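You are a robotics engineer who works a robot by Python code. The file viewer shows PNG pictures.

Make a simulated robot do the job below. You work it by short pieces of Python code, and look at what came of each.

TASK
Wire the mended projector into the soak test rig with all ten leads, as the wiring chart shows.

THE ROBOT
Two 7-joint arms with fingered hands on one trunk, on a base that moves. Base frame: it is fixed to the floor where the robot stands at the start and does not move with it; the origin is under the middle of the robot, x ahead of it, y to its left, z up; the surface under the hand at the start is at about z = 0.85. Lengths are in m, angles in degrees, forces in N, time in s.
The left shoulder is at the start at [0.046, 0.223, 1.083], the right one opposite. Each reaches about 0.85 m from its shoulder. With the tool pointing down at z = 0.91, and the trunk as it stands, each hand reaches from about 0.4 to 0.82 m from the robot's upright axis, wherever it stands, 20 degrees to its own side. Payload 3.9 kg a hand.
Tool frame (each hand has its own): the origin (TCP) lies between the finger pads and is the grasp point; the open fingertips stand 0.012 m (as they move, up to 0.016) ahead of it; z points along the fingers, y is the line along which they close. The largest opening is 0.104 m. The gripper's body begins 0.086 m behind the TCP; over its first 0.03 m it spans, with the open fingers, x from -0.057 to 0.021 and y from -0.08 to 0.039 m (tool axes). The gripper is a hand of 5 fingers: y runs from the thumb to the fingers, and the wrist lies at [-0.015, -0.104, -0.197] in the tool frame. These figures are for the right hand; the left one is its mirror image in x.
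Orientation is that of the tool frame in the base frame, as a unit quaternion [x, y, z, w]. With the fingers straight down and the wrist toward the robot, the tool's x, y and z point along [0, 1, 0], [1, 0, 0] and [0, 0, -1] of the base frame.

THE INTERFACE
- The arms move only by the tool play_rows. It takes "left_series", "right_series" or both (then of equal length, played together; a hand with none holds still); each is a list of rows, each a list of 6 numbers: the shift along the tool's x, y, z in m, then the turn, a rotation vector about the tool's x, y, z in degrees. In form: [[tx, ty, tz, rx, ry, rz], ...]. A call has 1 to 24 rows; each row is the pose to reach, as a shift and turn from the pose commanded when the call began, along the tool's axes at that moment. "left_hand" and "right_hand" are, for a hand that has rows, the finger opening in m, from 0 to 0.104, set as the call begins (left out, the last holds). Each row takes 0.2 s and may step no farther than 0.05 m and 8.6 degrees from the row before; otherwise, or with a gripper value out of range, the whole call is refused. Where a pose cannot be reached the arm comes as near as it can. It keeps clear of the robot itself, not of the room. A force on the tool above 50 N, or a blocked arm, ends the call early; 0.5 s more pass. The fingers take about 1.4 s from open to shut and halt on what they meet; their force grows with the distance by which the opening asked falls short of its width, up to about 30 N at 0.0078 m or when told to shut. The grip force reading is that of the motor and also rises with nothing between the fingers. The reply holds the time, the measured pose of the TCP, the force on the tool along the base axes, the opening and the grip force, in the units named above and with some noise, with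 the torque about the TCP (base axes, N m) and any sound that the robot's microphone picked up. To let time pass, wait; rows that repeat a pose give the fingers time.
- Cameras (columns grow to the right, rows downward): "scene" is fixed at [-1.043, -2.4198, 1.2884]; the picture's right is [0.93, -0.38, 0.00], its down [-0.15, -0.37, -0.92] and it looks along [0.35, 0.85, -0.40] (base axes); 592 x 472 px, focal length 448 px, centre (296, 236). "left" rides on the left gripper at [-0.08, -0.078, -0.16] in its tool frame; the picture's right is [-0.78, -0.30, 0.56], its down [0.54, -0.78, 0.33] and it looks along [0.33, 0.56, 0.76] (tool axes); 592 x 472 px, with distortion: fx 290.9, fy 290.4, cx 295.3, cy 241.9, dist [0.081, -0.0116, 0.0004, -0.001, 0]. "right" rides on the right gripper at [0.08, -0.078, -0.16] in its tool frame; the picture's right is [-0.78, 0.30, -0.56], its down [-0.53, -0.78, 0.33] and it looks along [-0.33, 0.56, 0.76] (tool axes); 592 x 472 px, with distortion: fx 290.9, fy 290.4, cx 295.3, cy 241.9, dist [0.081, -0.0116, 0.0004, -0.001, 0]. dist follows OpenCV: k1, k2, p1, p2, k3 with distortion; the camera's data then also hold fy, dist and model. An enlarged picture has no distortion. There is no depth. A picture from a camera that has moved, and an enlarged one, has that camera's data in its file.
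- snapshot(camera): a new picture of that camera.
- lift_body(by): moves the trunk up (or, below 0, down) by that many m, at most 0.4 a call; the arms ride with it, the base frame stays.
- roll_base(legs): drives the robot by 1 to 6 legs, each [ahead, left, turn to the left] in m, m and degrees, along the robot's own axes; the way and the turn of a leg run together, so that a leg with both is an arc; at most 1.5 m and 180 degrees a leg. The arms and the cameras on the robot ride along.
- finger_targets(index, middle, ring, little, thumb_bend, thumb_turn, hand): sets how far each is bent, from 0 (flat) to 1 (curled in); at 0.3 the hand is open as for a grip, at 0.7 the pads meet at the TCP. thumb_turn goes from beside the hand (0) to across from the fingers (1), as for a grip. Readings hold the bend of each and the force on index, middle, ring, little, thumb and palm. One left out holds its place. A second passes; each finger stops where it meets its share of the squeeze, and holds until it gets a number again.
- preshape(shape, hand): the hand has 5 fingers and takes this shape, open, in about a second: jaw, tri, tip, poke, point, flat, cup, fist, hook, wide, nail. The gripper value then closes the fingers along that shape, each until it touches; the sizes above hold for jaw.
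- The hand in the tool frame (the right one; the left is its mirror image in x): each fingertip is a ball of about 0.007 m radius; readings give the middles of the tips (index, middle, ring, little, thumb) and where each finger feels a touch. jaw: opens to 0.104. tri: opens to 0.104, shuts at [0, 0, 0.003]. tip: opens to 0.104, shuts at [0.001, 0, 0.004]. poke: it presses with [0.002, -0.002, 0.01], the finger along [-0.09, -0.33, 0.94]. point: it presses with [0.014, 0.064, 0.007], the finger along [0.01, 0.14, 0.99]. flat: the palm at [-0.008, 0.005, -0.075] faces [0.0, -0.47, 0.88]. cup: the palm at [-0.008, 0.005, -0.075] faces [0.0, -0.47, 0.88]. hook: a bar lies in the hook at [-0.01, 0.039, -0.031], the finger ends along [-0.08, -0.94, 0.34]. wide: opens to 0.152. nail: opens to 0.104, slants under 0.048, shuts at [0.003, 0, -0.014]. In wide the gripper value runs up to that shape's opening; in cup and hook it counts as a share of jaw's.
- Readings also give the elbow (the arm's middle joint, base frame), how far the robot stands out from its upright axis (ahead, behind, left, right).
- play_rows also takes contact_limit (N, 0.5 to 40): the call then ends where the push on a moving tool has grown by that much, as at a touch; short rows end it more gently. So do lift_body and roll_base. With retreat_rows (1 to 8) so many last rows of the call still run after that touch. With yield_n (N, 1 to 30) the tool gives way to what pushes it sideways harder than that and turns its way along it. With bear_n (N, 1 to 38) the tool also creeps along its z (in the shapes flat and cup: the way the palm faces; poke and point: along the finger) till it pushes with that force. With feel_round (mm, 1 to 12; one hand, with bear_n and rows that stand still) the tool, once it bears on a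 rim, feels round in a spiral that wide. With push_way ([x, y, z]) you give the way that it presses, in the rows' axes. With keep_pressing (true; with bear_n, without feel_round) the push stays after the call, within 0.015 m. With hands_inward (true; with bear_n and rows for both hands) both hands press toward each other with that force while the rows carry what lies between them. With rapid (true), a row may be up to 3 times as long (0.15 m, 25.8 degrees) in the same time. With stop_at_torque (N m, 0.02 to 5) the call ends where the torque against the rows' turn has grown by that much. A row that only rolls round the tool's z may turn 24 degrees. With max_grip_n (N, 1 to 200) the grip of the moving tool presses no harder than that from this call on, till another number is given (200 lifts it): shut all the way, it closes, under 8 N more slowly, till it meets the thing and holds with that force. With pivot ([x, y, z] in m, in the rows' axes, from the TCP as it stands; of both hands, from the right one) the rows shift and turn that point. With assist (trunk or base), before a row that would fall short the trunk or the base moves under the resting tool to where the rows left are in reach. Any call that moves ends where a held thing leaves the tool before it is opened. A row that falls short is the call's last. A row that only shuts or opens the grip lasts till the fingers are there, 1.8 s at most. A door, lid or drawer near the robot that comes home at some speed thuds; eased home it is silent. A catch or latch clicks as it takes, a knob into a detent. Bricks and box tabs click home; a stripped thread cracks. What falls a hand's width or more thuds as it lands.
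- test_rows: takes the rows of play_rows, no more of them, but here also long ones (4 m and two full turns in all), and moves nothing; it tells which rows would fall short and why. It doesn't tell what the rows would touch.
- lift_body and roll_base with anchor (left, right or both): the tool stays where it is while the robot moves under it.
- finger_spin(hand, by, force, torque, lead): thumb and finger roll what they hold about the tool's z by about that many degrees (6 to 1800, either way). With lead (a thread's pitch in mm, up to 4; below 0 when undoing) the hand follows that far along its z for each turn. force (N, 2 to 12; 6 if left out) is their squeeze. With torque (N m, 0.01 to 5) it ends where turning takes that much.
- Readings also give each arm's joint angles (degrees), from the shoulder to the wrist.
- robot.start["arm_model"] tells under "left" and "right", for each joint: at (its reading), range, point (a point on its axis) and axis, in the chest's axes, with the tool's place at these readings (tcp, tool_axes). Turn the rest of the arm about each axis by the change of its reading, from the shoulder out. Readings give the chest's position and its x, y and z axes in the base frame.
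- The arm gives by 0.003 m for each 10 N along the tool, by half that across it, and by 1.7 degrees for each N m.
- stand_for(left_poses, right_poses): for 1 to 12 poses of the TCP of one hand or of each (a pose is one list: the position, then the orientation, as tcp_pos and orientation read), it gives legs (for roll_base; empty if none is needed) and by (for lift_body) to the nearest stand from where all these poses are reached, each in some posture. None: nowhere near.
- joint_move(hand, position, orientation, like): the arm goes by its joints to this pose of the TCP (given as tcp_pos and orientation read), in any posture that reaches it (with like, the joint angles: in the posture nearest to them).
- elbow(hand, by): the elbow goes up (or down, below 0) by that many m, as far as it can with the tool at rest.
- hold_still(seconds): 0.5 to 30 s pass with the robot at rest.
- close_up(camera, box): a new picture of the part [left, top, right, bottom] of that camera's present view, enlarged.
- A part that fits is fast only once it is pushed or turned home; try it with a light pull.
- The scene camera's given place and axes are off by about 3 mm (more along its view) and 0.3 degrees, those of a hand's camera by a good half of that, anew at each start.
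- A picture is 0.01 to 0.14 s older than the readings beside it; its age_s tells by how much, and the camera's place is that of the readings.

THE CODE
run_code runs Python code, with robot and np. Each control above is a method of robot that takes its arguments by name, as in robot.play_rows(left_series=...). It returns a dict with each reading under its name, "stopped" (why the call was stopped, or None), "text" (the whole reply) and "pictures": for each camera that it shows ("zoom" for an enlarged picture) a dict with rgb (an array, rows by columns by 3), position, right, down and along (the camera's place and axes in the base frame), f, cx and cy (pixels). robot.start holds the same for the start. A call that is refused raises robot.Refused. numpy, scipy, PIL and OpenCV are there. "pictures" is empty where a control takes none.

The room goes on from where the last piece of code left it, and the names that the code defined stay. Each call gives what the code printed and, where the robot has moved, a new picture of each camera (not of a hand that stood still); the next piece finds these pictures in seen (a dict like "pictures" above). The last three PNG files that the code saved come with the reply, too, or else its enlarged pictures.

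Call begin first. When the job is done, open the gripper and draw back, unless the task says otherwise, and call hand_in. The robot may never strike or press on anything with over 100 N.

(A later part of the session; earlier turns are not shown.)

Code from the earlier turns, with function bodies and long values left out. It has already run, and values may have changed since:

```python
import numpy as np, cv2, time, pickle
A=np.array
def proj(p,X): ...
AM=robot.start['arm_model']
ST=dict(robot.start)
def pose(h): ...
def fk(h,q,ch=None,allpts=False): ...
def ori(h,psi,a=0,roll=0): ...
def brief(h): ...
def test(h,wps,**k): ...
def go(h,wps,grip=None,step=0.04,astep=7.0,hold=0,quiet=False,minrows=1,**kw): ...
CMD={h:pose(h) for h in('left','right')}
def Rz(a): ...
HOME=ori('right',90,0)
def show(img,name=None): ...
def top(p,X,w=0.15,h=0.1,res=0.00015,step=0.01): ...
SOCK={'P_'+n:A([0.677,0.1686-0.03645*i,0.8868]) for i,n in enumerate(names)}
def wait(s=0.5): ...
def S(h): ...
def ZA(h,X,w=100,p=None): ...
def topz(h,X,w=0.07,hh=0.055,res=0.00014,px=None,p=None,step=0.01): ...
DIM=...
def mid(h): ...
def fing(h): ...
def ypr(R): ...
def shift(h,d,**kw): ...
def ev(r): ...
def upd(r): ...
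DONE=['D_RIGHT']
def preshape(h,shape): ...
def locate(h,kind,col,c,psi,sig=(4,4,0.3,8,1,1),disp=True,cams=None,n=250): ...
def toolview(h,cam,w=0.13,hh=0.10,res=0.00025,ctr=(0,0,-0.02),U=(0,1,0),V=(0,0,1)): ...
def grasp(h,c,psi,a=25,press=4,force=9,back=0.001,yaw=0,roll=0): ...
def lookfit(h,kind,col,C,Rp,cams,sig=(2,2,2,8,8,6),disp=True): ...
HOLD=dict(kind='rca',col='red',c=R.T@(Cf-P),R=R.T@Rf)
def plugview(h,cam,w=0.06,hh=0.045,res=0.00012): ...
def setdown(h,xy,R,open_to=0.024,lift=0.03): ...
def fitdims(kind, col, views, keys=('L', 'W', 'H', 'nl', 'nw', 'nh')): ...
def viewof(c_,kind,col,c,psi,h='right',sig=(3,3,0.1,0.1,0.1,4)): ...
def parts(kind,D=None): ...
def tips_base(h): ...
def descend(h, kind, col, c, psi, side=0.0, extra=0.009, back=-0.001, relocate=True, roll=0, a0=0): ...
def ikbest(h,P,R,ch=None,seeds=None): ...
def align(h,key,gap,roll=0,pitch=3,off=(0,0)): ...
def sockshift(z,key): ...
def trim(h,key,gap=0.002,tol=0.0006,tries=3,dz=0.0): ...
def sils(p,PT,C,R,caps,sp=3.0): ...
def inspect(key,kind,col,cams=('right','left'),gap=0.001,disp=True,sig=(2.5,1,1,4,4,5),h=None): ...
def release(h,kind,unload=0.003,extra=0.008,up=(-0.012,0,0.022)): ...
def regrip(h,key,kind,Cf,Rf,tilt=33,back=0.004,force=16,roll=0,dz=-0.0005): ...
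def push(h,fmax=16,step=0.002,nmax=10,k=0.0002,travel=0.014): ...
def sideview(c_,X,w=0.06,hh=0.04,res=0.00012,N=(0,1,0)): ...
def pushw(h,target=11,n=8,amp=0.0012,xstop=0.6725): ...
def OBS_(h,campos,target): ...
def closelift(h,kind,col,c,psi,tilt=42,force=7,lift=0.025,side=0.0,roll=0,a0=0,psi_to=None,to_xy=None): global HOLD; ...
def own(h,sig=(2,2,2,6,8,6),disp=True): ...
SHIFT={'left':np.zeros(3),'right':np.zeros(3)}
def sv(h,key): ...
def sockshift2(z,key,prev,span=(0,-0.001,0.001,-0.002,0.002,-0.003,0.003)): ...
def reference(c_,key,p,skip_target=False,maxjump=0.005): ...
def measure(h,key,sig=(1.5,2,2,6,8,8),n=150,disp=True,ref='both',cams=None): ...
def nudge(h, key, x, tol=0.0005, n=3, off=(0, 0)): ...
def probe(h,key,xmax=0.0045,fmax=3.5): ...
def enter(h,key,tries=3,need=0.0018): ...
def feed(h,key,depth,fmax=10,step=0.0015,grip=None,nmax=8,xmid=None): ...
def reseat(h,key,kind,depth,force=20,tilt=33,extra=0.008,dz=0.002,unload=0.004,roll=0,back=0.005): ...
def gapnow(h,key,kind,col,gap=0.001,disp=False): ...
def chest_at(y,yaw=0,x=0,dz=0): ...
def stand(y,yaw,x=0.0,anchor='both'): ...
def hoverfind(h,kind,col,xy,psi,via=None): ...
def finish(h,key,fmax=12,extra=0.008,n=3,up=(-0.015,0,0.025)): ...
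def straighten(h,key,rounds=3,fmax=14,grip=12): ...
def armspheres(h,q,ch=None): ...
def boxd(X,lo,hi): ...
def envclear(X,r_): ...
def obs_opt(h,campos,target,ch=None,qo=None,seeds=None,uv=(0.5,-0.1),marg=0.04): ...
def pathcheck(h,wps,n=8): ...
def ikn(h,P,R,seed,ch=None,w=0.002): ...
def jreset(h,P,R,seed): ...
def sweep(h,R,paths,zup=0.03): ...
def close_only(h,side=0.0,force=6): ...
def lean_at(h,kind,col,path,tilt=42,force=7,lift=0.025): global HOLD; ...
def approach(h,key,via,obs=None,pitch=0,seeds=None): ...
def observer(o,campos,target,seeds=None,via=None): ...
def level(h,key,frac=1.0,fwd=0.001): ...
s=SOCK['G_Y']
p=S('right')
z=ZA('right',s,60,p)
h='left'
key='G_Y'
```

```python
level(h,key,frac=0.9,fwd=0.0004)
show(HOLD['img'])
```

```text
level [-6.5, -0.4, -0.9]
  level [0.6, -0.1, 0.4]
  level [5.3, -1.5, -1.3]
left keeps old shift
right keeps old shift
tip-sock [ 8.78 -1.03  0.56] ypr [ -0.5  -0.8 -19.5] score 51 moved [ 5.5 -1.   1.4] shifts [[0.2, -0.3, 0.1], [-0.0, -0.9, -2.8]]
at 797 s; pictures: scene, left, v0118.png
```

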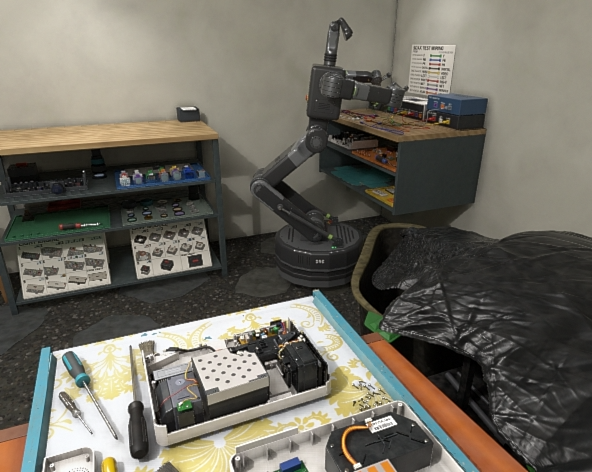

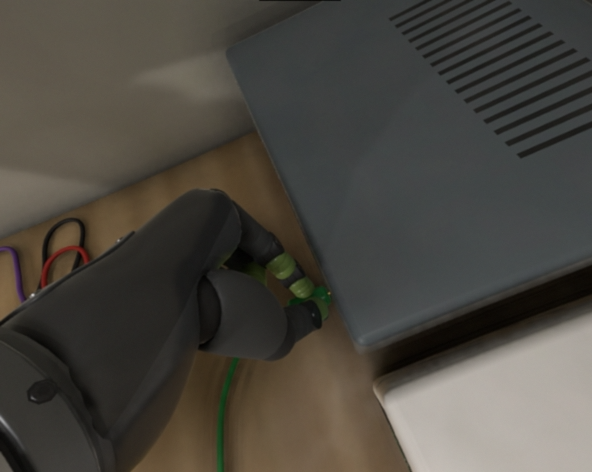

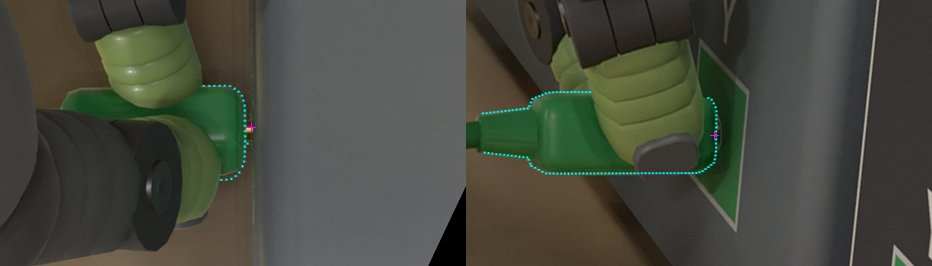

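```python
print(fing(h))
for i in range(6):
    shift(h,[0.0015,0,0],hold=2,quiet=True); F=ST[h+'_force']; m=sum(tips_base(h))/2
    print(F,m)
    if -F[0]>11 or m[0]>0.6745: break
release(h,'rca',unload=min(0.007,max(0.001,-ST[h+'_force'][0]*0.00045)))
gapnow(h,key,'rca','green',gap=0.0005,disp=True)
```

```text
tips tool [-0.0014  0.0058  0.0034] [-0.0047 -0.0091  0.0029] base [0.6682 0.2689 0.8866] [0.6707 0.2543 0.8904]
touch [[-0.0024, 0.0053, 0.0038], None, None, None, [-0.0042, -0.0066, 0.0028]] ff [7.4, 0.1, 0.0, 0.0, 7.7, 0.0] gap 0.0036 F [5.3, -1.5, -1.3]
None
[3.2, -0.6, -1.0] [0.6686 0.2627 0.8868]
[-0.4, 0.3, -0.7] [0.6681 0.2616 0.8886]
[-1.6, 1.5, -1.6] [0.6686 0.2623 0.8876]
[-2.7, 0.8, 0.7] [0.6701 0.2624 0.8872]
[-3.9, 1.2, -0.1] [0.6712 0.2616 0.8885]
[-6.0, 1.3, 0.4] [0.6714 0.2616 0.8882]
F before opening [-2.8, 0.9, -0.6]
left keeps old shift
right keeps old shift
G_Y front-sock mm [-0.44  0.89  0.07] [ 3.2 -1.6 -8.5] 95 shifts [[0.2, -0.3, 0.1], [-0.0, -0.9, -2.8]]
at 807 s; pictures: scene, left, v0119.png
```

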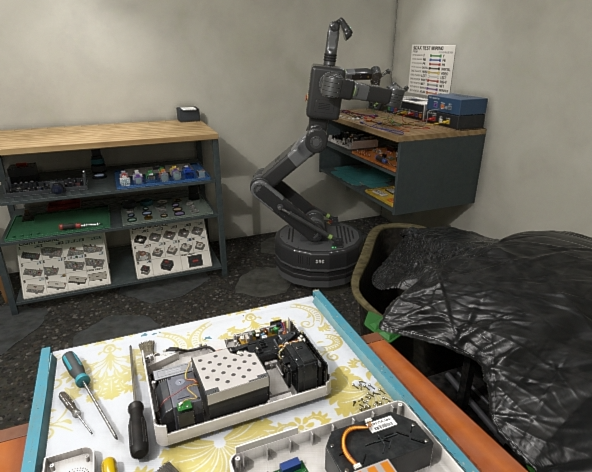

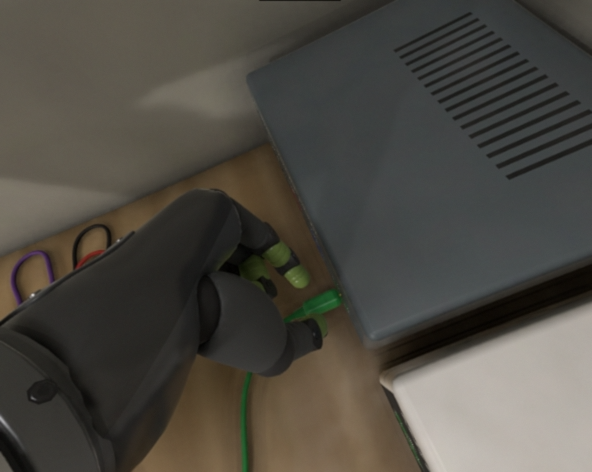

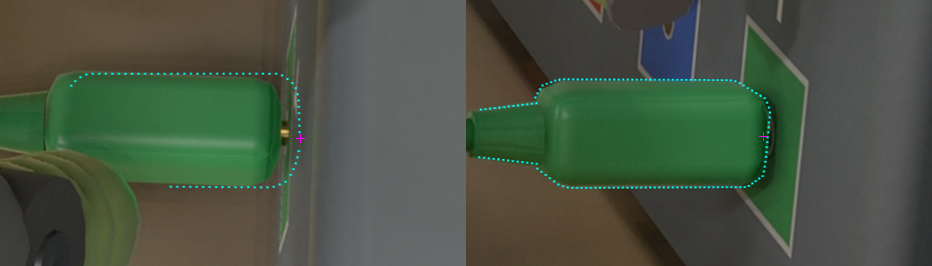

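```python
p=S('left'); z=ZA('left',s+[-0.005,0,0],99,p); print(p['position'])
from PIL import Image
u,v=proj(z,s+[-0.002,0,0]); im=z['rgb'][int(v)-60:int(v)+60,int(u)-80:int(u)+80]
show(np.array(Image.fromarray(im).resize((800,600),Image.BICUBIC)))
print(z['f'],np.linalg.norm(s-p['position']))
```

```text
[0.6726 0.2128 1.0982]
1751.4755609308602 0.22111801452952776
at 807 s; pictures: v0120.png
```

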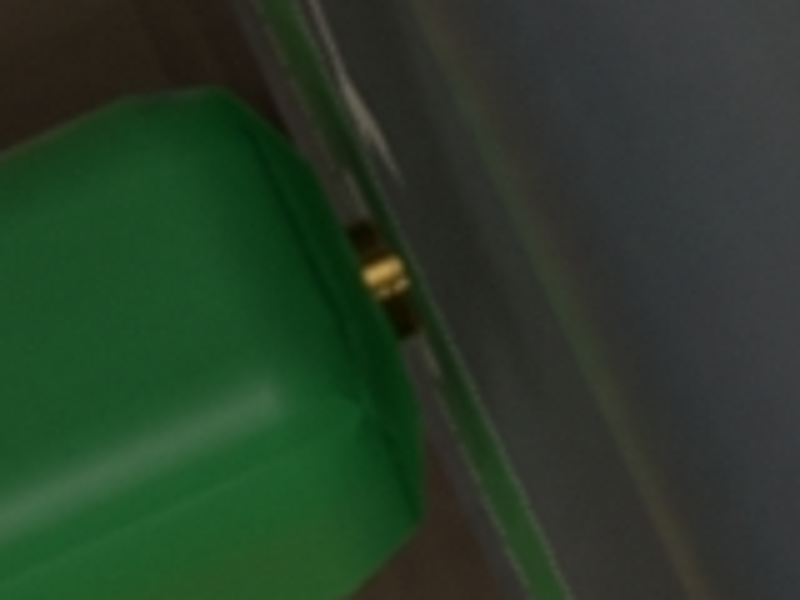

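```python
def gapview(h,key,w=99,sc=5):
    s=SOCK[key]; p=S(h); z=ZA(h,s+[-0.005,0,0],w,p)
    u,v=proj(z,s+[-0.003,0,0]-SHIFT[h]); u=int(np.clip(u,80,510)); v=int(np.clip(v,60,410)); im=z['rgb'][v-60:v+60,u-80:u+80]
    print(key,'cam',p['position'],'px/mm in crop',round(z['f']/np.linalg.norm(s-p['position'])/1000*sc,1))
    return np.array(Image.fromarray(im).resize((160*sc,120*sc),Image.BICUBIC))
h='left'; key='G_Y'
D=DIM['rca']; X=s+[0.009-D['nl']-D['L']/2-0.005,0,0.002]; R=ori(h,0,30)
go(h,[(X+[0,0,0.015]-R@mid(h),R)],quiet=True,hold=1,astep=4)
reseat(h,key,'rca',0.009,force=18,tilt=30,unload=0)
fing(h)
push(h,fmax=12,step=0.0015,nmax=8)
show(gapview('left',key))
```

```text
regrip err [ 0.8 -0.5 -0.5] F [-0.2, 1.0, 0.4]
  F [0.8, 1.0, 0.0] ff [16.3, 0.0, 0.0, 0.1, 15.8, 0.0] gap 0.0073
tips tool [-0.0013  0.0091  0.0048] [ 0.0001 -0.0116  0.0016] base [0.6658 0.2706 0.8826] [0.6631 0.2499 0.8845]
touch [[-0.0008, 0.0048, 0.0027], None, None, None, [-0.0001, -0.0065, 0.0033]] ff [16.3, 0.0, 0.0, 0.1, 15.8, 0.0] gap 0.0073 F [0.8, 1.0, 0.0]
dx -0.8 mid [0.6636 0.2611 0.8838] F [-2.6  0.1  0.4] ff 16.1 [] 
dx -0.4 mid [0.6639 0.2611 0.8831] F [-3.6  0.1 -0.6] ff 16.6 [] 
dx 2.2 mid [0.6665 0.2616 0.8832] F [-5.6  0.2  0.7] ff 16.5 [] 
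dx 2.3 mid [0.6666 0.2614 0.883 ] F [-7.4  1.   1.4] ff 16.7 [] 
dx 1.2 mid [0.665  0.2616 0.8841] F [-8.8 -0.2  1.5] ff 16.5 [] 
dx 1.8 mid [0.6656 0.2611 0.8847] F [-12.6  -1.    0.2] ff 15.6 [] 
G_Y cam [0.654  0.1872 1.0637] px/mm in crop 44.2
at 816 s; pictures: scene, left, v0121.png
```

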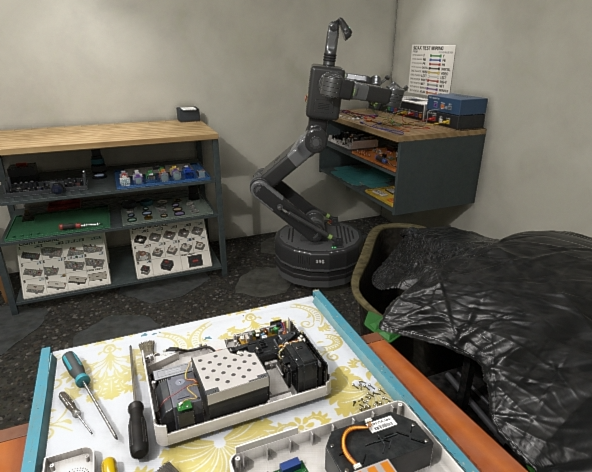

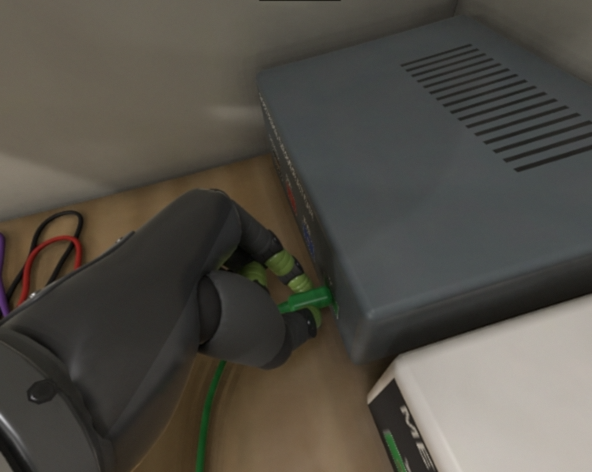

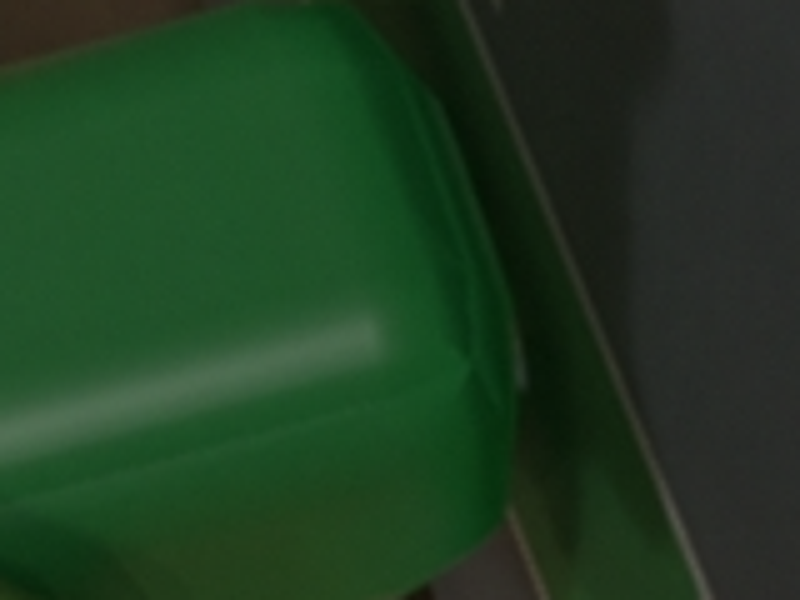

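```python
for i in range(8):
    shift(h,[-0.0015,0,0],hold=2,quiet=True); F=ST[h+'_force']; print(F,sum(tips_base(h))/2)
    if F[0]>2.5: break
shift(h,[0.0015,0,0],hold=1,quiet=True); print(ST[h+'_force'])
shift(h,[0,0,0],grip=0.020,hold=2,quiet=True); shift(h,[-0.012,0,0.03],step=0.008,quiet=True)
R=ori(h,0,21); go(h,[(A([0.654,0.262,0.915]),R)],astep=4,quiet=True,hold=1); wait()
a=gapview('left','G_Y')
go(h,[(A([0.64,0.2,0.95]),R),(A([0.652,0.035,0.95]),R)],quiet=True) if False else None
show(a)
```

```text
[-10.4, -0.2, -0.9] [0.6661 0.2622 0.8836]
[-7.9, 0.0, -0.2] [0.6653 0.2611 0.8854]
[-6.6, -0.4, 0.2] [0.6648 0.2609 0.8853]
[-3.5, -0.1, -0.4] [0.6663 0.2614 0.8851]
[-0.6, -0.7, -0.5] [0.6659 0.2614 0.885 ]
[2.0, -0.2, -0.2] [0.6653 0.2607 0.8851]
[3.9, -0.2, -0.6] [0.6653 0.2605 0.885 ]
[3.1, -0.4, -0.3]
G_Y cam [0.6714 0.1866 1.0913] px/mm in crop 39.6
at 828 s; pictures: scene, left, v0122.png
```

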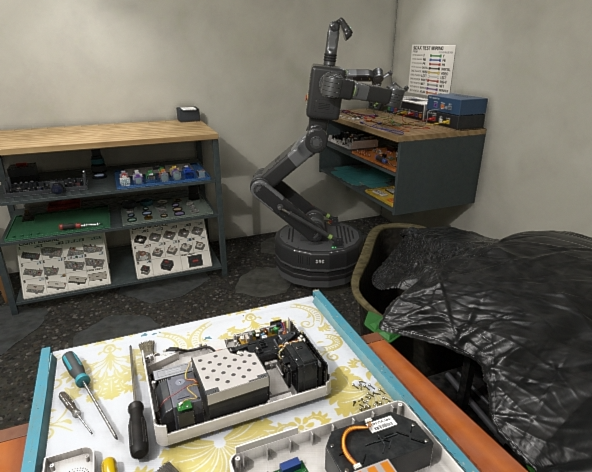

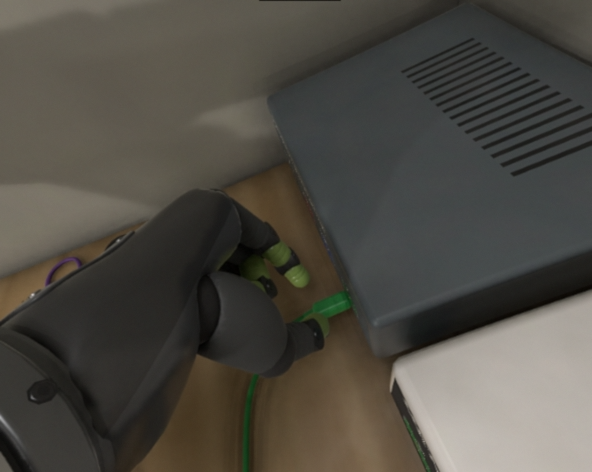

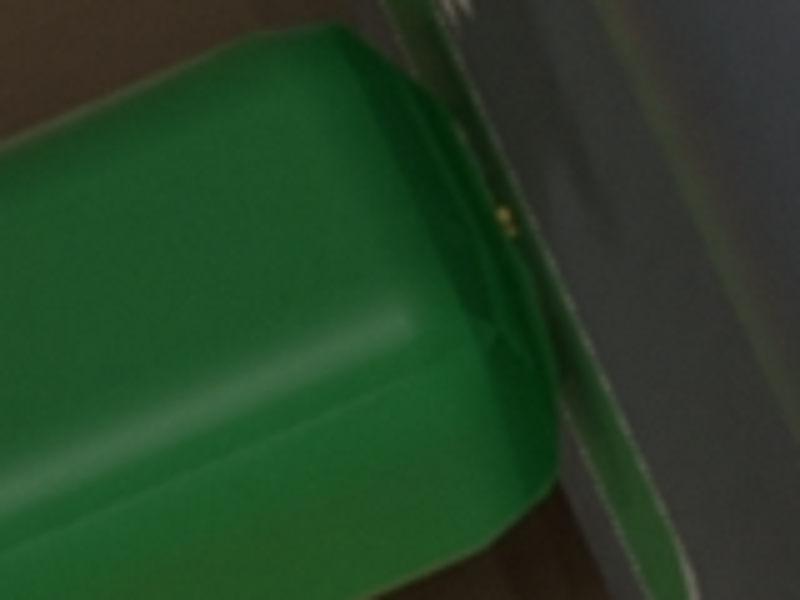

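```python
DONE.append('G_Y')
print(HOME); print(brief('right'), ST['right_elbow'], ST['left_elbow'])
```

```text
[[ 0.  1.  0.]
 [ 1. -0.  0.]
 [ 0.  0. -1.]]
right P=[ 0.4616 -0.0156  0.9617] F=[0.2, -1.1, -0.4] gap=0.0219 gf=0.1 q=[85.6, -15.3, -86.7, 68.0, -64.6, 42.7, -57.4] [0.2696, -0.4742, 1.0421] [0.2807, 0.2508, 1.0955]
at 828 s; pictures: none, as the robot has not moved
```

```python
h='left'; R=ori(h,0,10)
wp=[(A([0.62,0.25,0.96]),R),(A([0.52,0.20,1.0]),ori(h,0,5))]
print(pathcheck(h,wp)); go(h,wp,hold=1); wait()
pl=S('left'); pr=S('right'); print(pl['position'],pr['position'])
show(top(pl,A([0.5,0.08,0.853]),0.72,0.42,0.0007,0.05))
show(top(pr,A([0.5,-0.05,0.853]),0.5,0.42,0.0005,0.05))
```

```text
path: env -0.026 other 0.152 ikerr 0.0 end q [  41.  102.  -25.  110. -111.  114.  -59.]
[np.float64(-0.02579093188147083), np.float64(0.15163190194352213), np.float64(0.038930257155816515)]
left P=[0.5183 0.1985 1.0009] F=[-0.3, -0.6, 0.1] gap=0.0204 gf=0.1 q=[34.0, 107.7, -21.3, 110.3, -106.2, 109.3, -57.5]
[0.5855 0.1235 1.1645] [ 0.5398 -0.1782  1.0379]
at 832 s; pictures: scene, left, v0123.png, v0124.png
```

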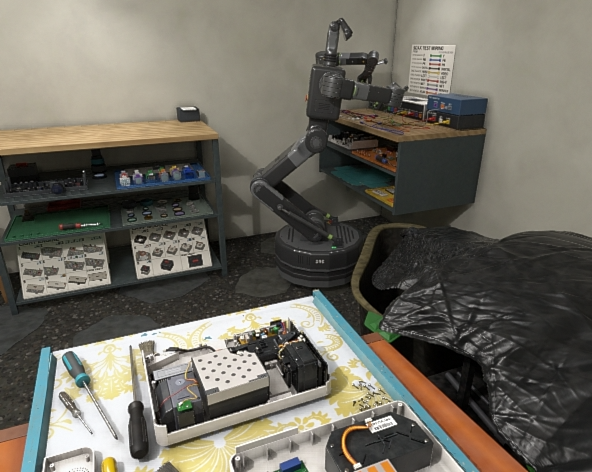

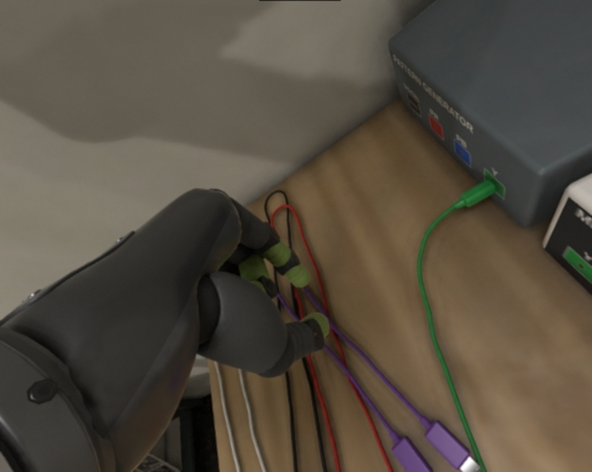

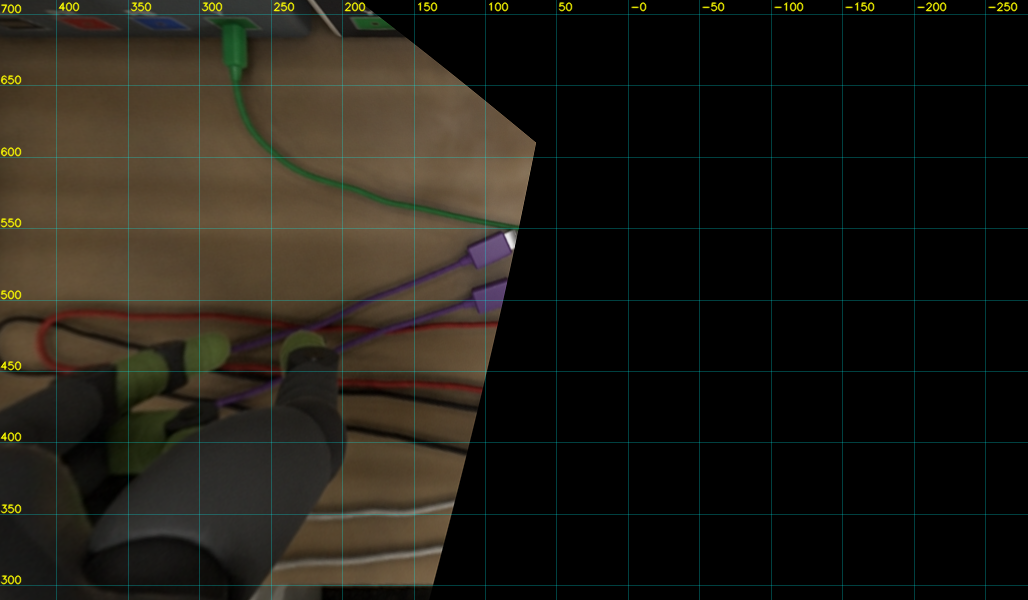

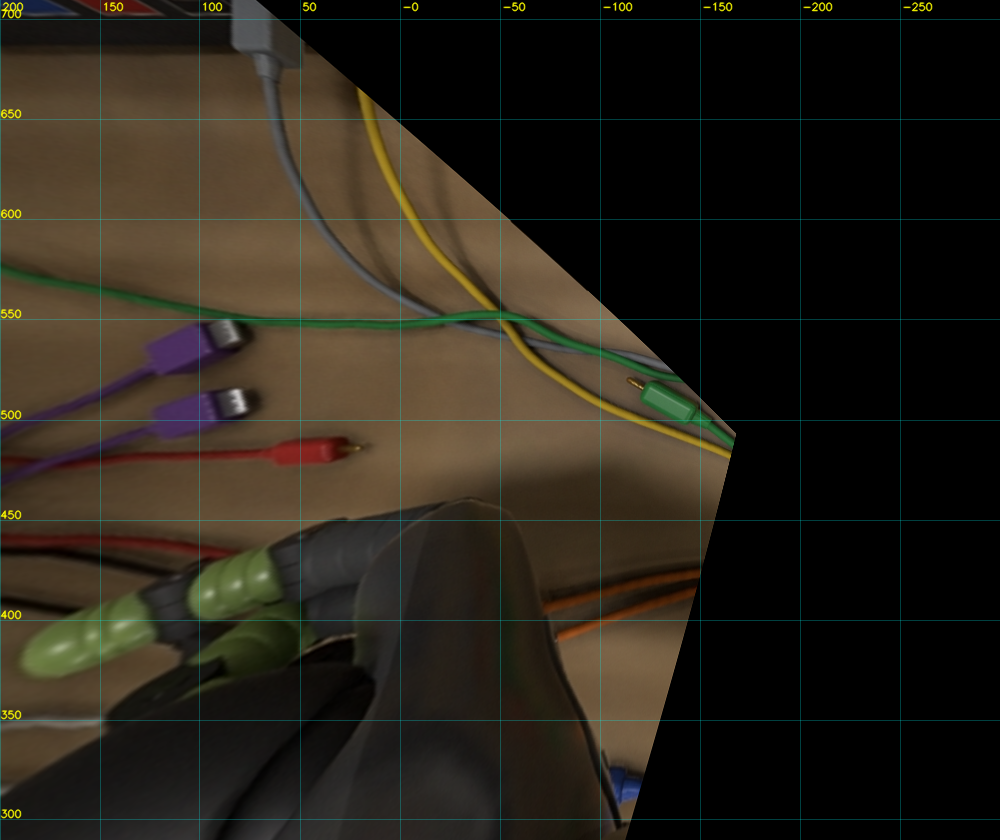

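```python
print(ST['left_elbow'])
h='right'
P,R,q=obs_opt(h,[0.48,-0.27,1.15],[0.5,-0.22,0.85])
w=pathcheck(h,[(P,R)]); print(test(h,[(P,R)]))
```

```text
[0.2314, 0.2553, 1.1851]
q [118.   5. -99.  91. -72.  75. -60.] cam [ 0.4801 -0.27    1.15  ] img [ 0.33 -0.13] clear 0.065 other 0.279 tcp [ 0.4152 -0.2647  0.966 ]
path: env 0.031 other 0.178 ikerr 0.0 end q [117.   5. -99.  91. -72.  75. -59.]
every row is in reach
right fingertips at the last pose, as now bent (base frame): [[0.425, -0.271, 0.953], [0.417, -0.293, 1.003], [0.403, -0.303, 1.01], [0.395, -0.312, 1.014], [0.407, -0.25, 0.975]]
at 832 s; pictures: scene
```

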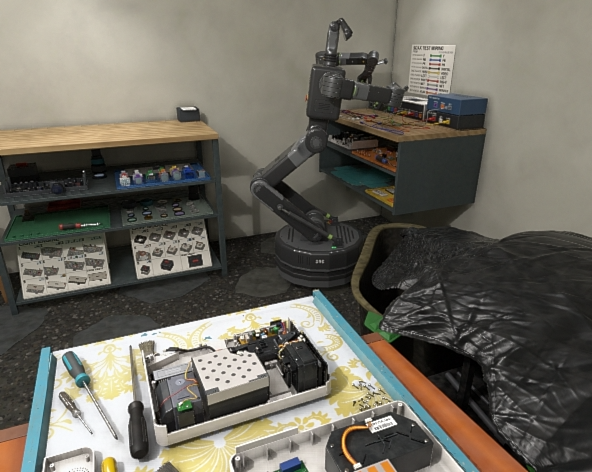

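```python
go(h,[(P,R)],hold=1); wait(); pr=S('right')
show(top(pr,A([0.5,-0.22,0.853]),0.55,0.42,0.0005,0.05))
```

```text
right P=[ 0.4151 -0.2609  0.9661] F=[-0.1, 0.0, 0.4] gap=0.0219 gf=0.0 q=[115.4, 3.7, -98.2, 91.0, -74.0, 75.5, -58.6]
at 835 s; pictures: scene, right, v0125.png
```

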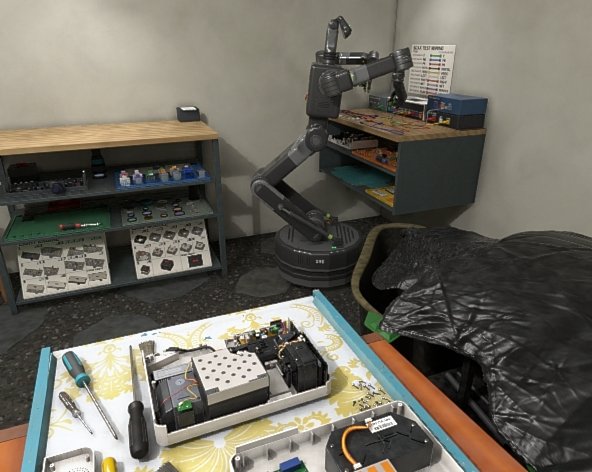

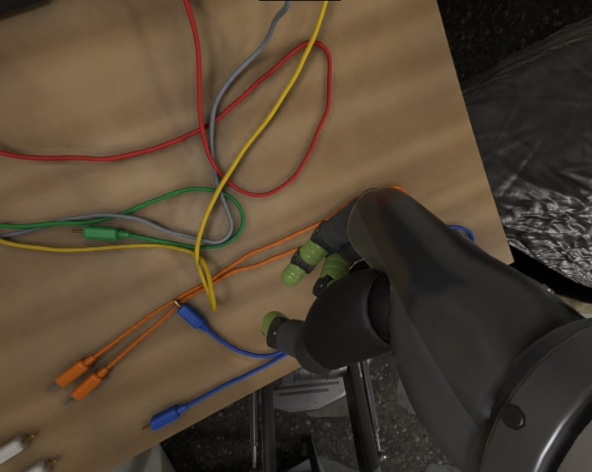

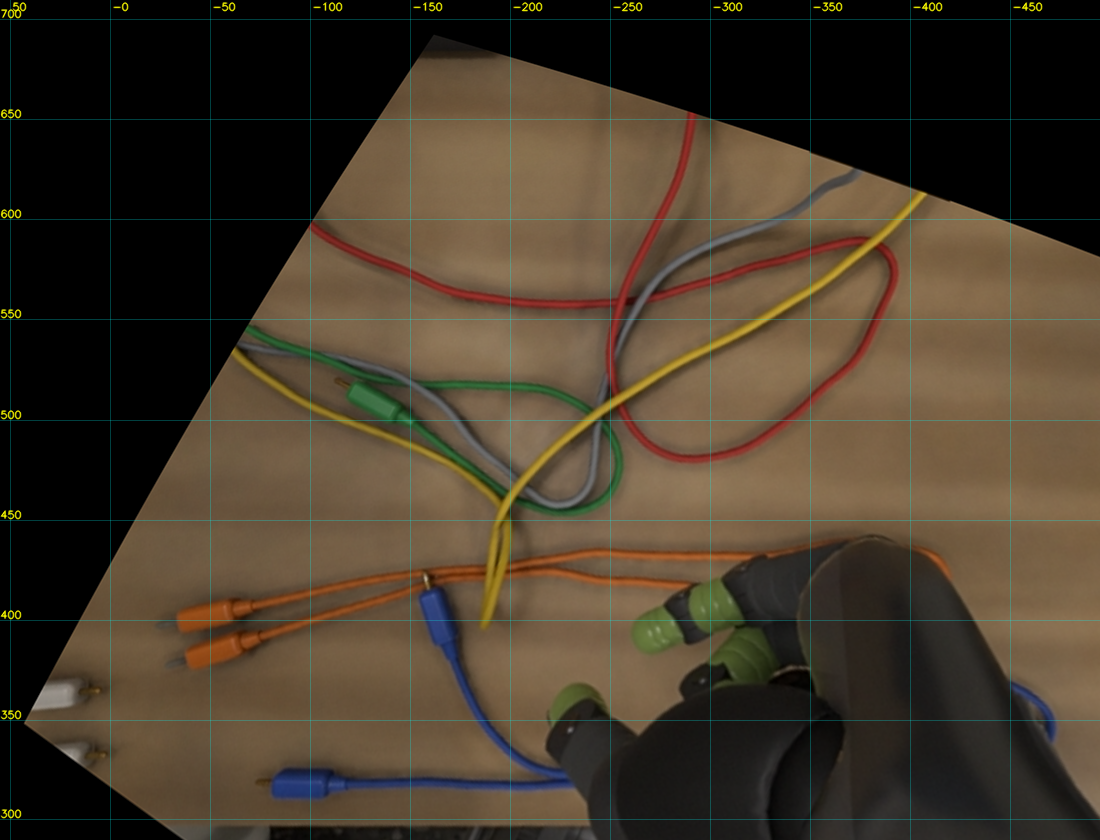

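```python
show(topz('right',A([0.508,-0.135,0.855]),0.10,0.08,0.00012,p=pr))
h='left'; R=ori(h,66,0); X=A([0.509,-0.131,0.92])
print(ikbest(h,X-R@mid(h),R))
```

```text
(array([ 123.,   31., -146.,   70.,  146., -107.,  171.]), np.float64(58.5), array([0.432 , 0.0039, 1.2215]))
at 835 s; pictures: v0126.png
```

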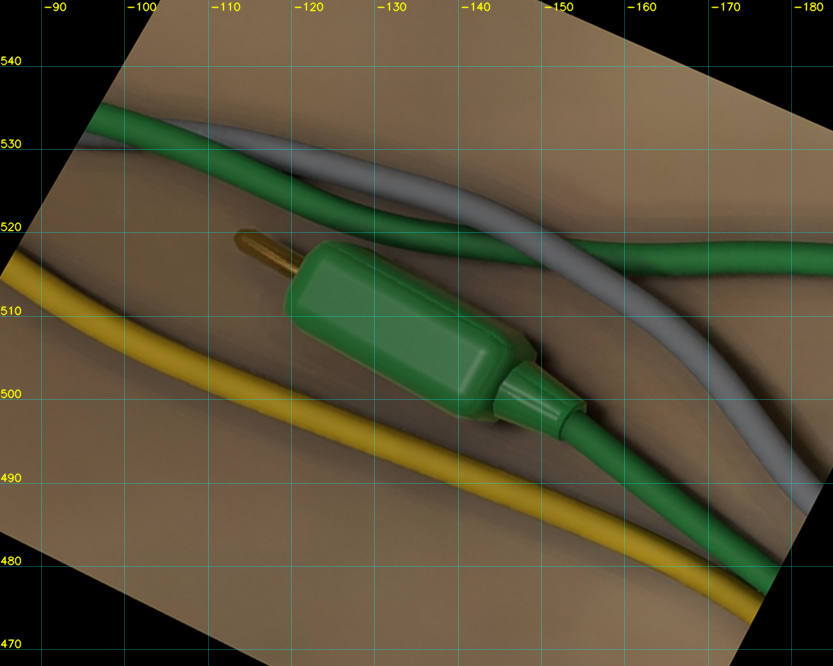

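```python
print(AM['left']['range'],AM['right']['range'])
R=ori('left',62,0); X=A([0.508,-0.133,0.89])
for sd in ([34,107,-21,110,-106,109,-57],[119.8, 91.0, -116.7, 83.7, -123.8, 78.9, -61.5],[90,60,-90,90,-130,90,-20]):
    q,e=ikn('left',X-R@mid('left'),R,sd); print(q.round(0),e,fk('left',q,None,True)[2][3])
```

```text
[[-66.0, 170.0], [-23.0, 147.0], [-147.0, 147.0], [2.0, 144.0], [-164.0, 164.0], [-115.0, 115.0], [-172.0, 172.0]] [[-66.0, 170.0], [-23.0, 147.0], [-147.0, 147.0], [2.0, 144.0], [-164.0, 164.0], [-115.0, 115.0], [-172.0, 172.0]]
[ 102.   45. -102.   85.  -63.  113.   39.] 0.05271766607271488 [0.44   0.0638 1.1251]
[ 113.   42. -119.   85.  -55.  105.   34.] 0.024894785292088283 [0.4375 0.0525 1.1687]
[ 102.   45. -102.   85.  -63.  113.   39.] 0.021769770716871528 [0.44   0.0637 1.1252]
at 835 s; pictures: none, as the robot has not moved
```

```python
h='right'; P,R=CMD[h]; wp=[(A([0.40,-0.42,0.99]),Rz(-10)@R)]
w=pathcheck(h,wp); t=test(h,wp).split('\n')[0]; print(t)
assert w[0]>0 and 'every' in t
go(h,wp)
h='left'; R=ori(h,45,0); X=A([0.52,-0.03,0.95]); P=X-R@mid(h)
q,e=ikn(h,P,R,[108,43,-110,85,-60,108,20]); print(q.round(0),e)
q0=A(ST[h+'_joint angles']); print([ (envclear(*armspheres(h,q0+(q-q0)*t)).min().round(3), fk(h,q0+(q-q0)*t)[0].round(3)) for t in np.linspace(0,1,7)])
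```

```text
path: env 0.070 other 0.294 ikerr 0.0 end q [ 118.   28. -100.  100.  -74.   79.  -63.]
every row is in reach
right P=[ 0.4019 -0.4182  0.9915] F=[0.2, -0.1, 0.2] gap=0.0219 gf=0.1 q=[117.8, 27.0, -99.9, 99.8, -73.5, 79.1, -63.5]
[ 130.   52. -132.   92.  -63.  113.   10.] 0.007800011158760505
[(np.float64(0.102), array([0.516, 0.199, 1.002])), (np.float64(0.03), array([0.505, 0.161, 0.93 ])), (np.float64(-0.016), array([0.502, 0.097, 0.884])), (np.float64(-0.032), array([0.502, 0.031, 0.868])), (np.float64(-0.024), array([ 0.502, -0.018,  0.876])), (np.float64(0.004), array([ 0.508, -0.038,  0.904])), (np.float64(0.053), array([ 0.519, -0.03 ,  0.953]))]
at 837 s; pictures: scene, right
```

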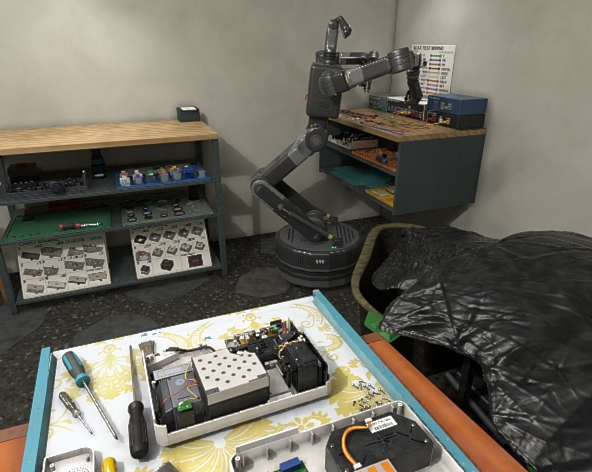

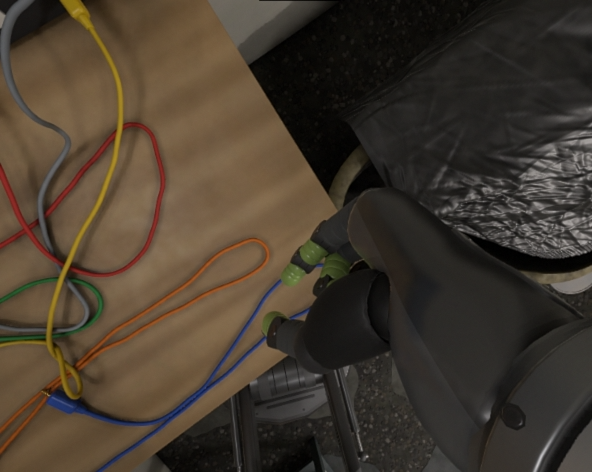

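```python
h='left'
wp=[(A([0.54,0.17,0.96]),ori(h,0,15))]
w=pathcheck(h,wp); go(h,wp); print(ST['left_elbow'])
r=upd(robot.elbow(hand='left',by=-0.05)); print(brief(h),ST['left_elbow']); CMD[h]=pose(h)
R=ori(h,45,0); X=A([0.52,-0.03,0.95]); wp=[(X-R@mid(h),R),(A([0.508,-0.133,0.92])-ori(h,62)@mid(h),ori(h,62))]
w=pathcheck(h,wp); print(test(h,wp))
```

```text
path: env 0.060 other 0.409 ikerr 0.0 end q [  32.  102.  -27.  117. -116.  102.  -43.]
left P=[0.5395 0.1676 0.9616] F=[0.3, 0.1, 0.9] gap=0.0204 gf=0.1 q=[25.3, 107.3, -22.8, 117.1, -112.0, 97.8, -40.7]
[0.2432, 0.2546, 1.1947]
left P=[0.5398 0.168  0.9613] F=[-0.1, -0.2, 0.4] gap=0.0204 gf=0.0 q=[43.9, 99.4, -35.5, 117.0, -118.2, 106.0, -44.9] [0.2462, 0.2655, 1.152]
path: env 0.023 other 0.185 ikerr 0.0 end q [-53. 146.  40.  84. -42.  98.  25.]
every row is in reach
left fingertips at the last pose, as now bent (base frame): [[0.494, -0.124, 0.918], [0.508, -0.143, 0.969], [0.503, -0.159, 0.977], [0.499, -0.169, 0.984], [0.524, -0.142, 0.919]]
at 839 s; pictures: scene, left
```

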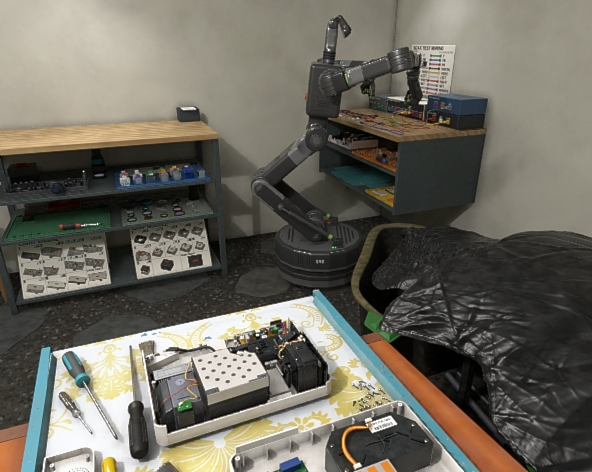

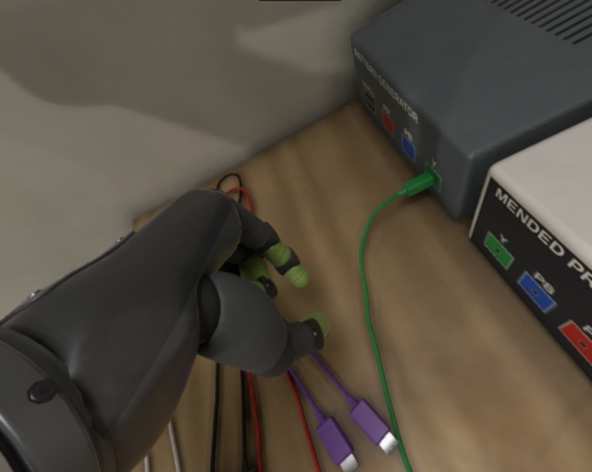

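```python
R=ori(h,20,25); P=A([0.55,0.10,0.99])
q,e=ikn(h,P,R,[95,70,-90,105,-105,100,-25]); print(q.round(0),e)
q0=A(ST[h+'_joint angles']); print([ (envclear(*armspheres(h,q0+(q-q0)*t)).min().round(3), fk(h,q0+(q-q0)*t)[0].round(3)) for t in np.linspace(0,1,7)])
```

```text
[ 140.   82. -128.  117. -115.  113.  -15.] 28.206530206195517
[(np.float64(0.063), array([0.536, 0.17 , 0.963])), (np.float64(0.046), array([0.534, 0.159, 0.946])), (np.float64(0.035), array([0.537, 0.141, 0.935])), (np.float64(0.033), array([0.544, 0.121, 0.933])), (np.float64(0.04), array([0.551, 0.104, 0.94 ])), (np.float64(0.055), array([0.559, 0.095, 0.955])), (np.float64(0.061), array([0.564, 0.096, 0.977]))]
at 839 s; pictures: none, as the robot has not moved
```

```python
def jpath(h,q):
    q0=A(ST[h+'_joint angles']); print([ (float(envclear(*armspheres(h,q0+(q-q0)*t)).min().round(3)), fk(h,q0+(q-q0)*t)[0].round(3).tolist()) for t in np.linspace(0,1,7)])
for P,R in [(A([0.60,0.10,0.95]),ori(h,10,20)),(A([0.58,0.05,0.95]),ori(h,20,5)),(A([0.59,0.12,0.96]),ori(h,0,5))]:
    q,e=ikn(h,P,R,[95,70,-90,105,-105,100,-25]); print(q.round(0),e); jpath(h,q)
```

```text
[ 117.   76. -110.  105. -120.  113.  -27.] 0.025332955953256096
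[(0.063, [0.536, 0.17, 0.963]), (0.04, [0.539, 0.162, 0.94]), (0.023, [0.547, 0.147, 0.923]), (0.015, [0.558, 0.13, 0.915]), (0.016, [0.571, 0.114, 0.916]), (0.028, [0.585, 0.103, 0.928]), (0.022, [0.6, 0.1, 0.95])]
[ 129.   60. -130.   93.  -92.  113.  -21.] 0.020605306974139488
[(0.063, [0.536, 0.17, 0.963]), (0.016, [0.533, 0.144, 0.916]), (-0.013, [0.536, 0.106, 0.887]), (-0.025, [0.543, 0.07, 0.876]), (-0.018, [0.553, 0.045, 0.882]), (0.007, [0.566, 0.037, 0.907]), (0.04, [0.58, 0.05, 0.95])]
[ 127.   76. -118.   99. -114.  113.  -50.] 0.028868052455780176
[(0.063, [0.536, 0.17, 0.963]), (0.039, [0.537, 0.164, 0.939]), (0.022, [0.543, 0.151, 0.922]), (0.015, [0.553, 0.134, 0.915]), (0.019, [0.565, 0.121, 0.919]), (0.034, [0.578, 0.115, 0.934]), (0.031, [0.59, 0.12, 0.96])]
at 839 s; pictures: none, as the robot has not moved
```

```python
jreset(h,A([0.60,0.10,0.95]),ori(h,10,20),[117,76,-110,105,-120,110,-27]); print(brief(h))
R=ori(h,45,0); X=A([0.54,-0.05,0.93]); via=[(X-R@mid(h),R)]
w=pathcheck(h,via+[(A([0.508,-0.133,0.92])-ori(h,62)@mid(h),ori(h,62))])
assert w[1]>0.02
c,psi=hoverfind(h,'rca','green',(0.508,-0.133),62,via=via)
```

```text
jreset [ 117.   76. -111.  105. -119.  113.  -27.] 0.0
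clear [0.063 0.045 0.03  0.02  0.014 0.015 0.02  0.032 0.022]
None left P=[0.5999 0.1004 0.95  ] F=[-0.3, -0.4, -0.1] gap=0.0204 gf=0.0 q=[103.1, 76.8, -94.4, 105.9, -122.8, 116.4, -29.3] [0.3398, 0.2118, 1.1186]
left P=[0.5999 0.1004 0.95  ] F=[-0.3, -0.4, -0.1] gap=0.0204 gf=0.0 q=[103.1, 76.8, -94.4, 105.9, -122.8, 116.4, -29.3]
path: env 0.023 other 0.186 ikerr 0.0 end q [ 116.   41. -120.   84.  -53.  107.   33.]
left P=[ 0.5075 -0.1358  0.8941] F=[0.1, -0.2, 0.0] gap=0.0204 gf=0.1 q=[109.9, 42.7, -115.3, 84.8, -57.2, 106.8, 34.8]
plug at [ 0.511  -0.1335  0.8568] [62.1 -0.2  0.3] 42.9
at 845 s; pictures: scene, left, v0127.png
```

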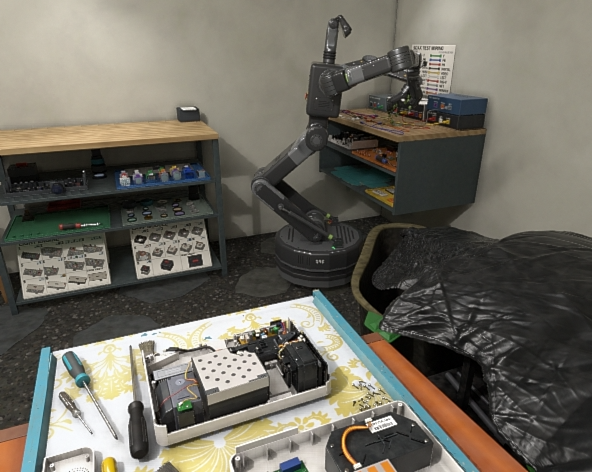

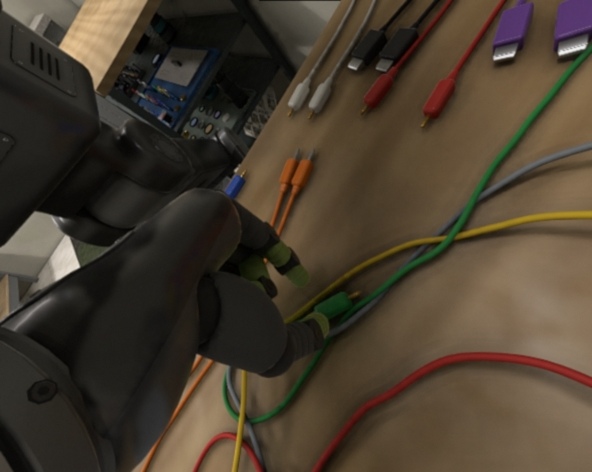

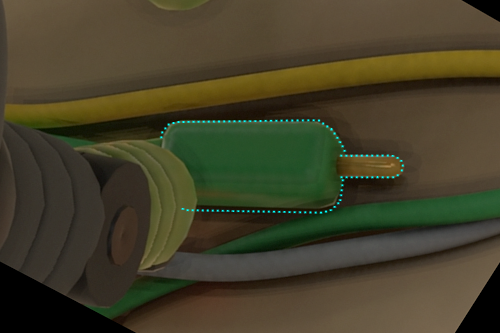

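```python
c,psi,ok=descend(h,'rca','green',c,psi,extra=0.005,back=0.001); print(ok); fing(h); wait()
show(ZA(h,c,110)['rgb'])
```

```text
plug at [ 0.5114 -0.1343  0.857 ] [62.2 -0.1 -0.1] 44.3
down: index z 0.8612 thumb z 0.8628 None xy err [1.5528 0.5675]
False
tips tool [-0.0006  0.0154  0.0044] [-0.0004 -0.0165  0.0028] base [ 0.4957 -0.1279  0.8612] [ 0.5239 -0.1428  0.8628]
touch None ff [0.1, 0.1, 0.0, 0.0, 0.0, 0.0] gap 0.0165 F [-0.2, 0.3, 0.4]
at 850 s; pictures: scene, left, v0128.png
```

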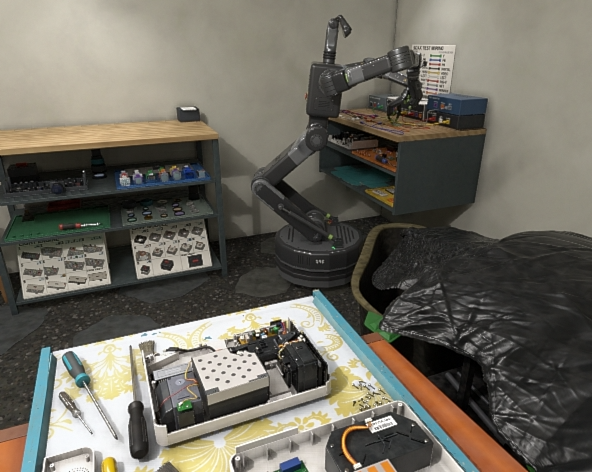

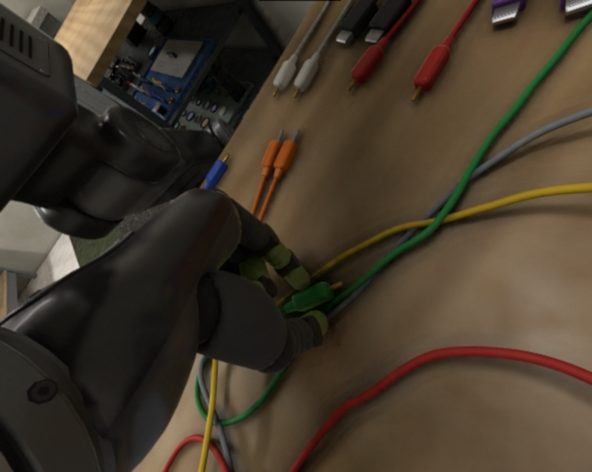

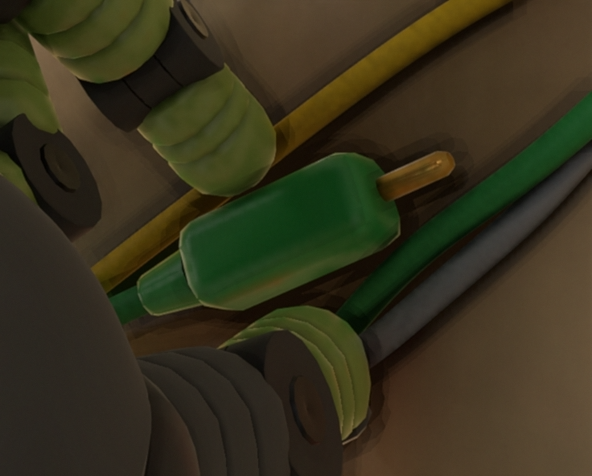

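```python
r=shift(h,[0.0008,0.0004,-0.005],step=0.002,contact_limit=3.0,quiet=True); print(r['stopped']); fing(h); wait()
show(ZA(h,c,110)['rgb'])
```

```text
stopped in row 3 (left hand): the force on the tool changed by as much as was asked; the commanded pose now lies on the row's line, as far along as the tool got
tips tool [0.     0.0163 0.0034] [-0.0004 -0.0165  0.0028] base [ 0.4962 -0.1289  0.862 ] [ 0.5255 -0.1437  0.8626]
touch None ff [0.1, 0.0, 0.0, 0.0, 0.0, 0.0] gap 0.0171 F [-0.3, -1.4, 1.6]
at 851 s; pictures: scene, v0129.png
```

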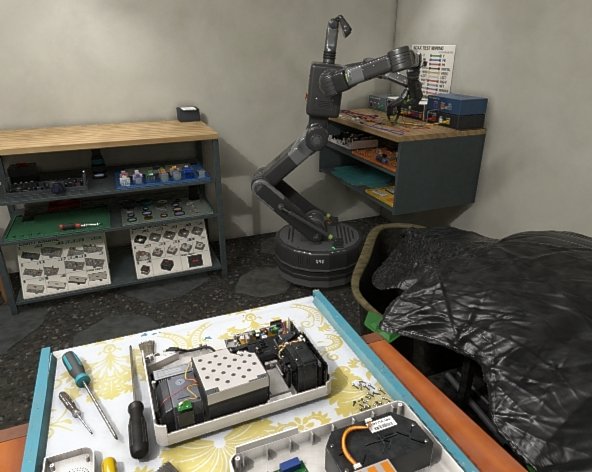

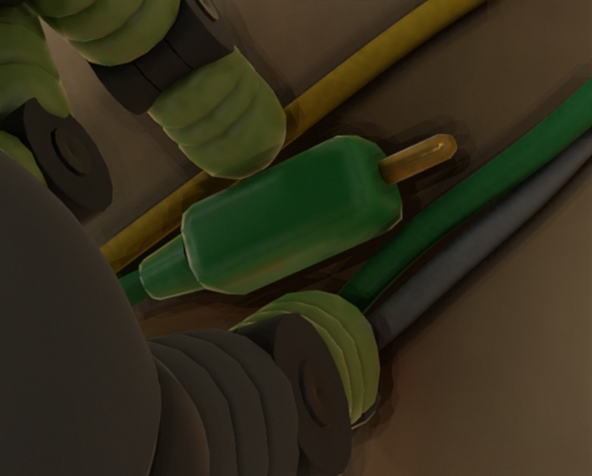

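```python
shift(h,[0,0,0.0006],hold=1,quiet=True)
shift(h,[0,0,0],grip=0.0,max_grip_n=4,hold=2,quiet=True); fing(h)
shift(h,[0,0,0.02],grip=0.0,max_grip_n=5,step=0.005,hold=1,quiet=True); fing(h); wait()
show(ZA(h,c+[0,0,0.02],110)['rgb'])
```

```text
tips tool [0.0013 0.0147 0.0037] [ 0.0012 -0.0092  0.0035] base [ 0.497  -0.1303  0.8619] [ 0.5182 -0.1412  0.8621]
touch [[0.0, 0.0102, 0.0049], None, None, None, [-0.0003, -0.0032, 0.0033]] ff [3.9, 0.0, 0.0, 0.0, 2.8, 0.0] gap 0.008 F [0.5, -0.2, 2.2]
tips tool [0.0013 0.0147 0.0037] [-0.0003 -0.0079  0.003 ] base [ 0.4963 -0.129   0.8802] [ 0.517  -0.138   0.8809]
touch [[0.0006, 0.0098, 0.0047], None, None, None, [-0.0002, -0.0017, 0.0032]] ff [5.0, 0.0, 0.0, 0.1, 5.0, 0.0] gap 0.0092 F [-1.0, 0.6, 0.2]
at 856 s; pictures: scene, left, v0130.png
```

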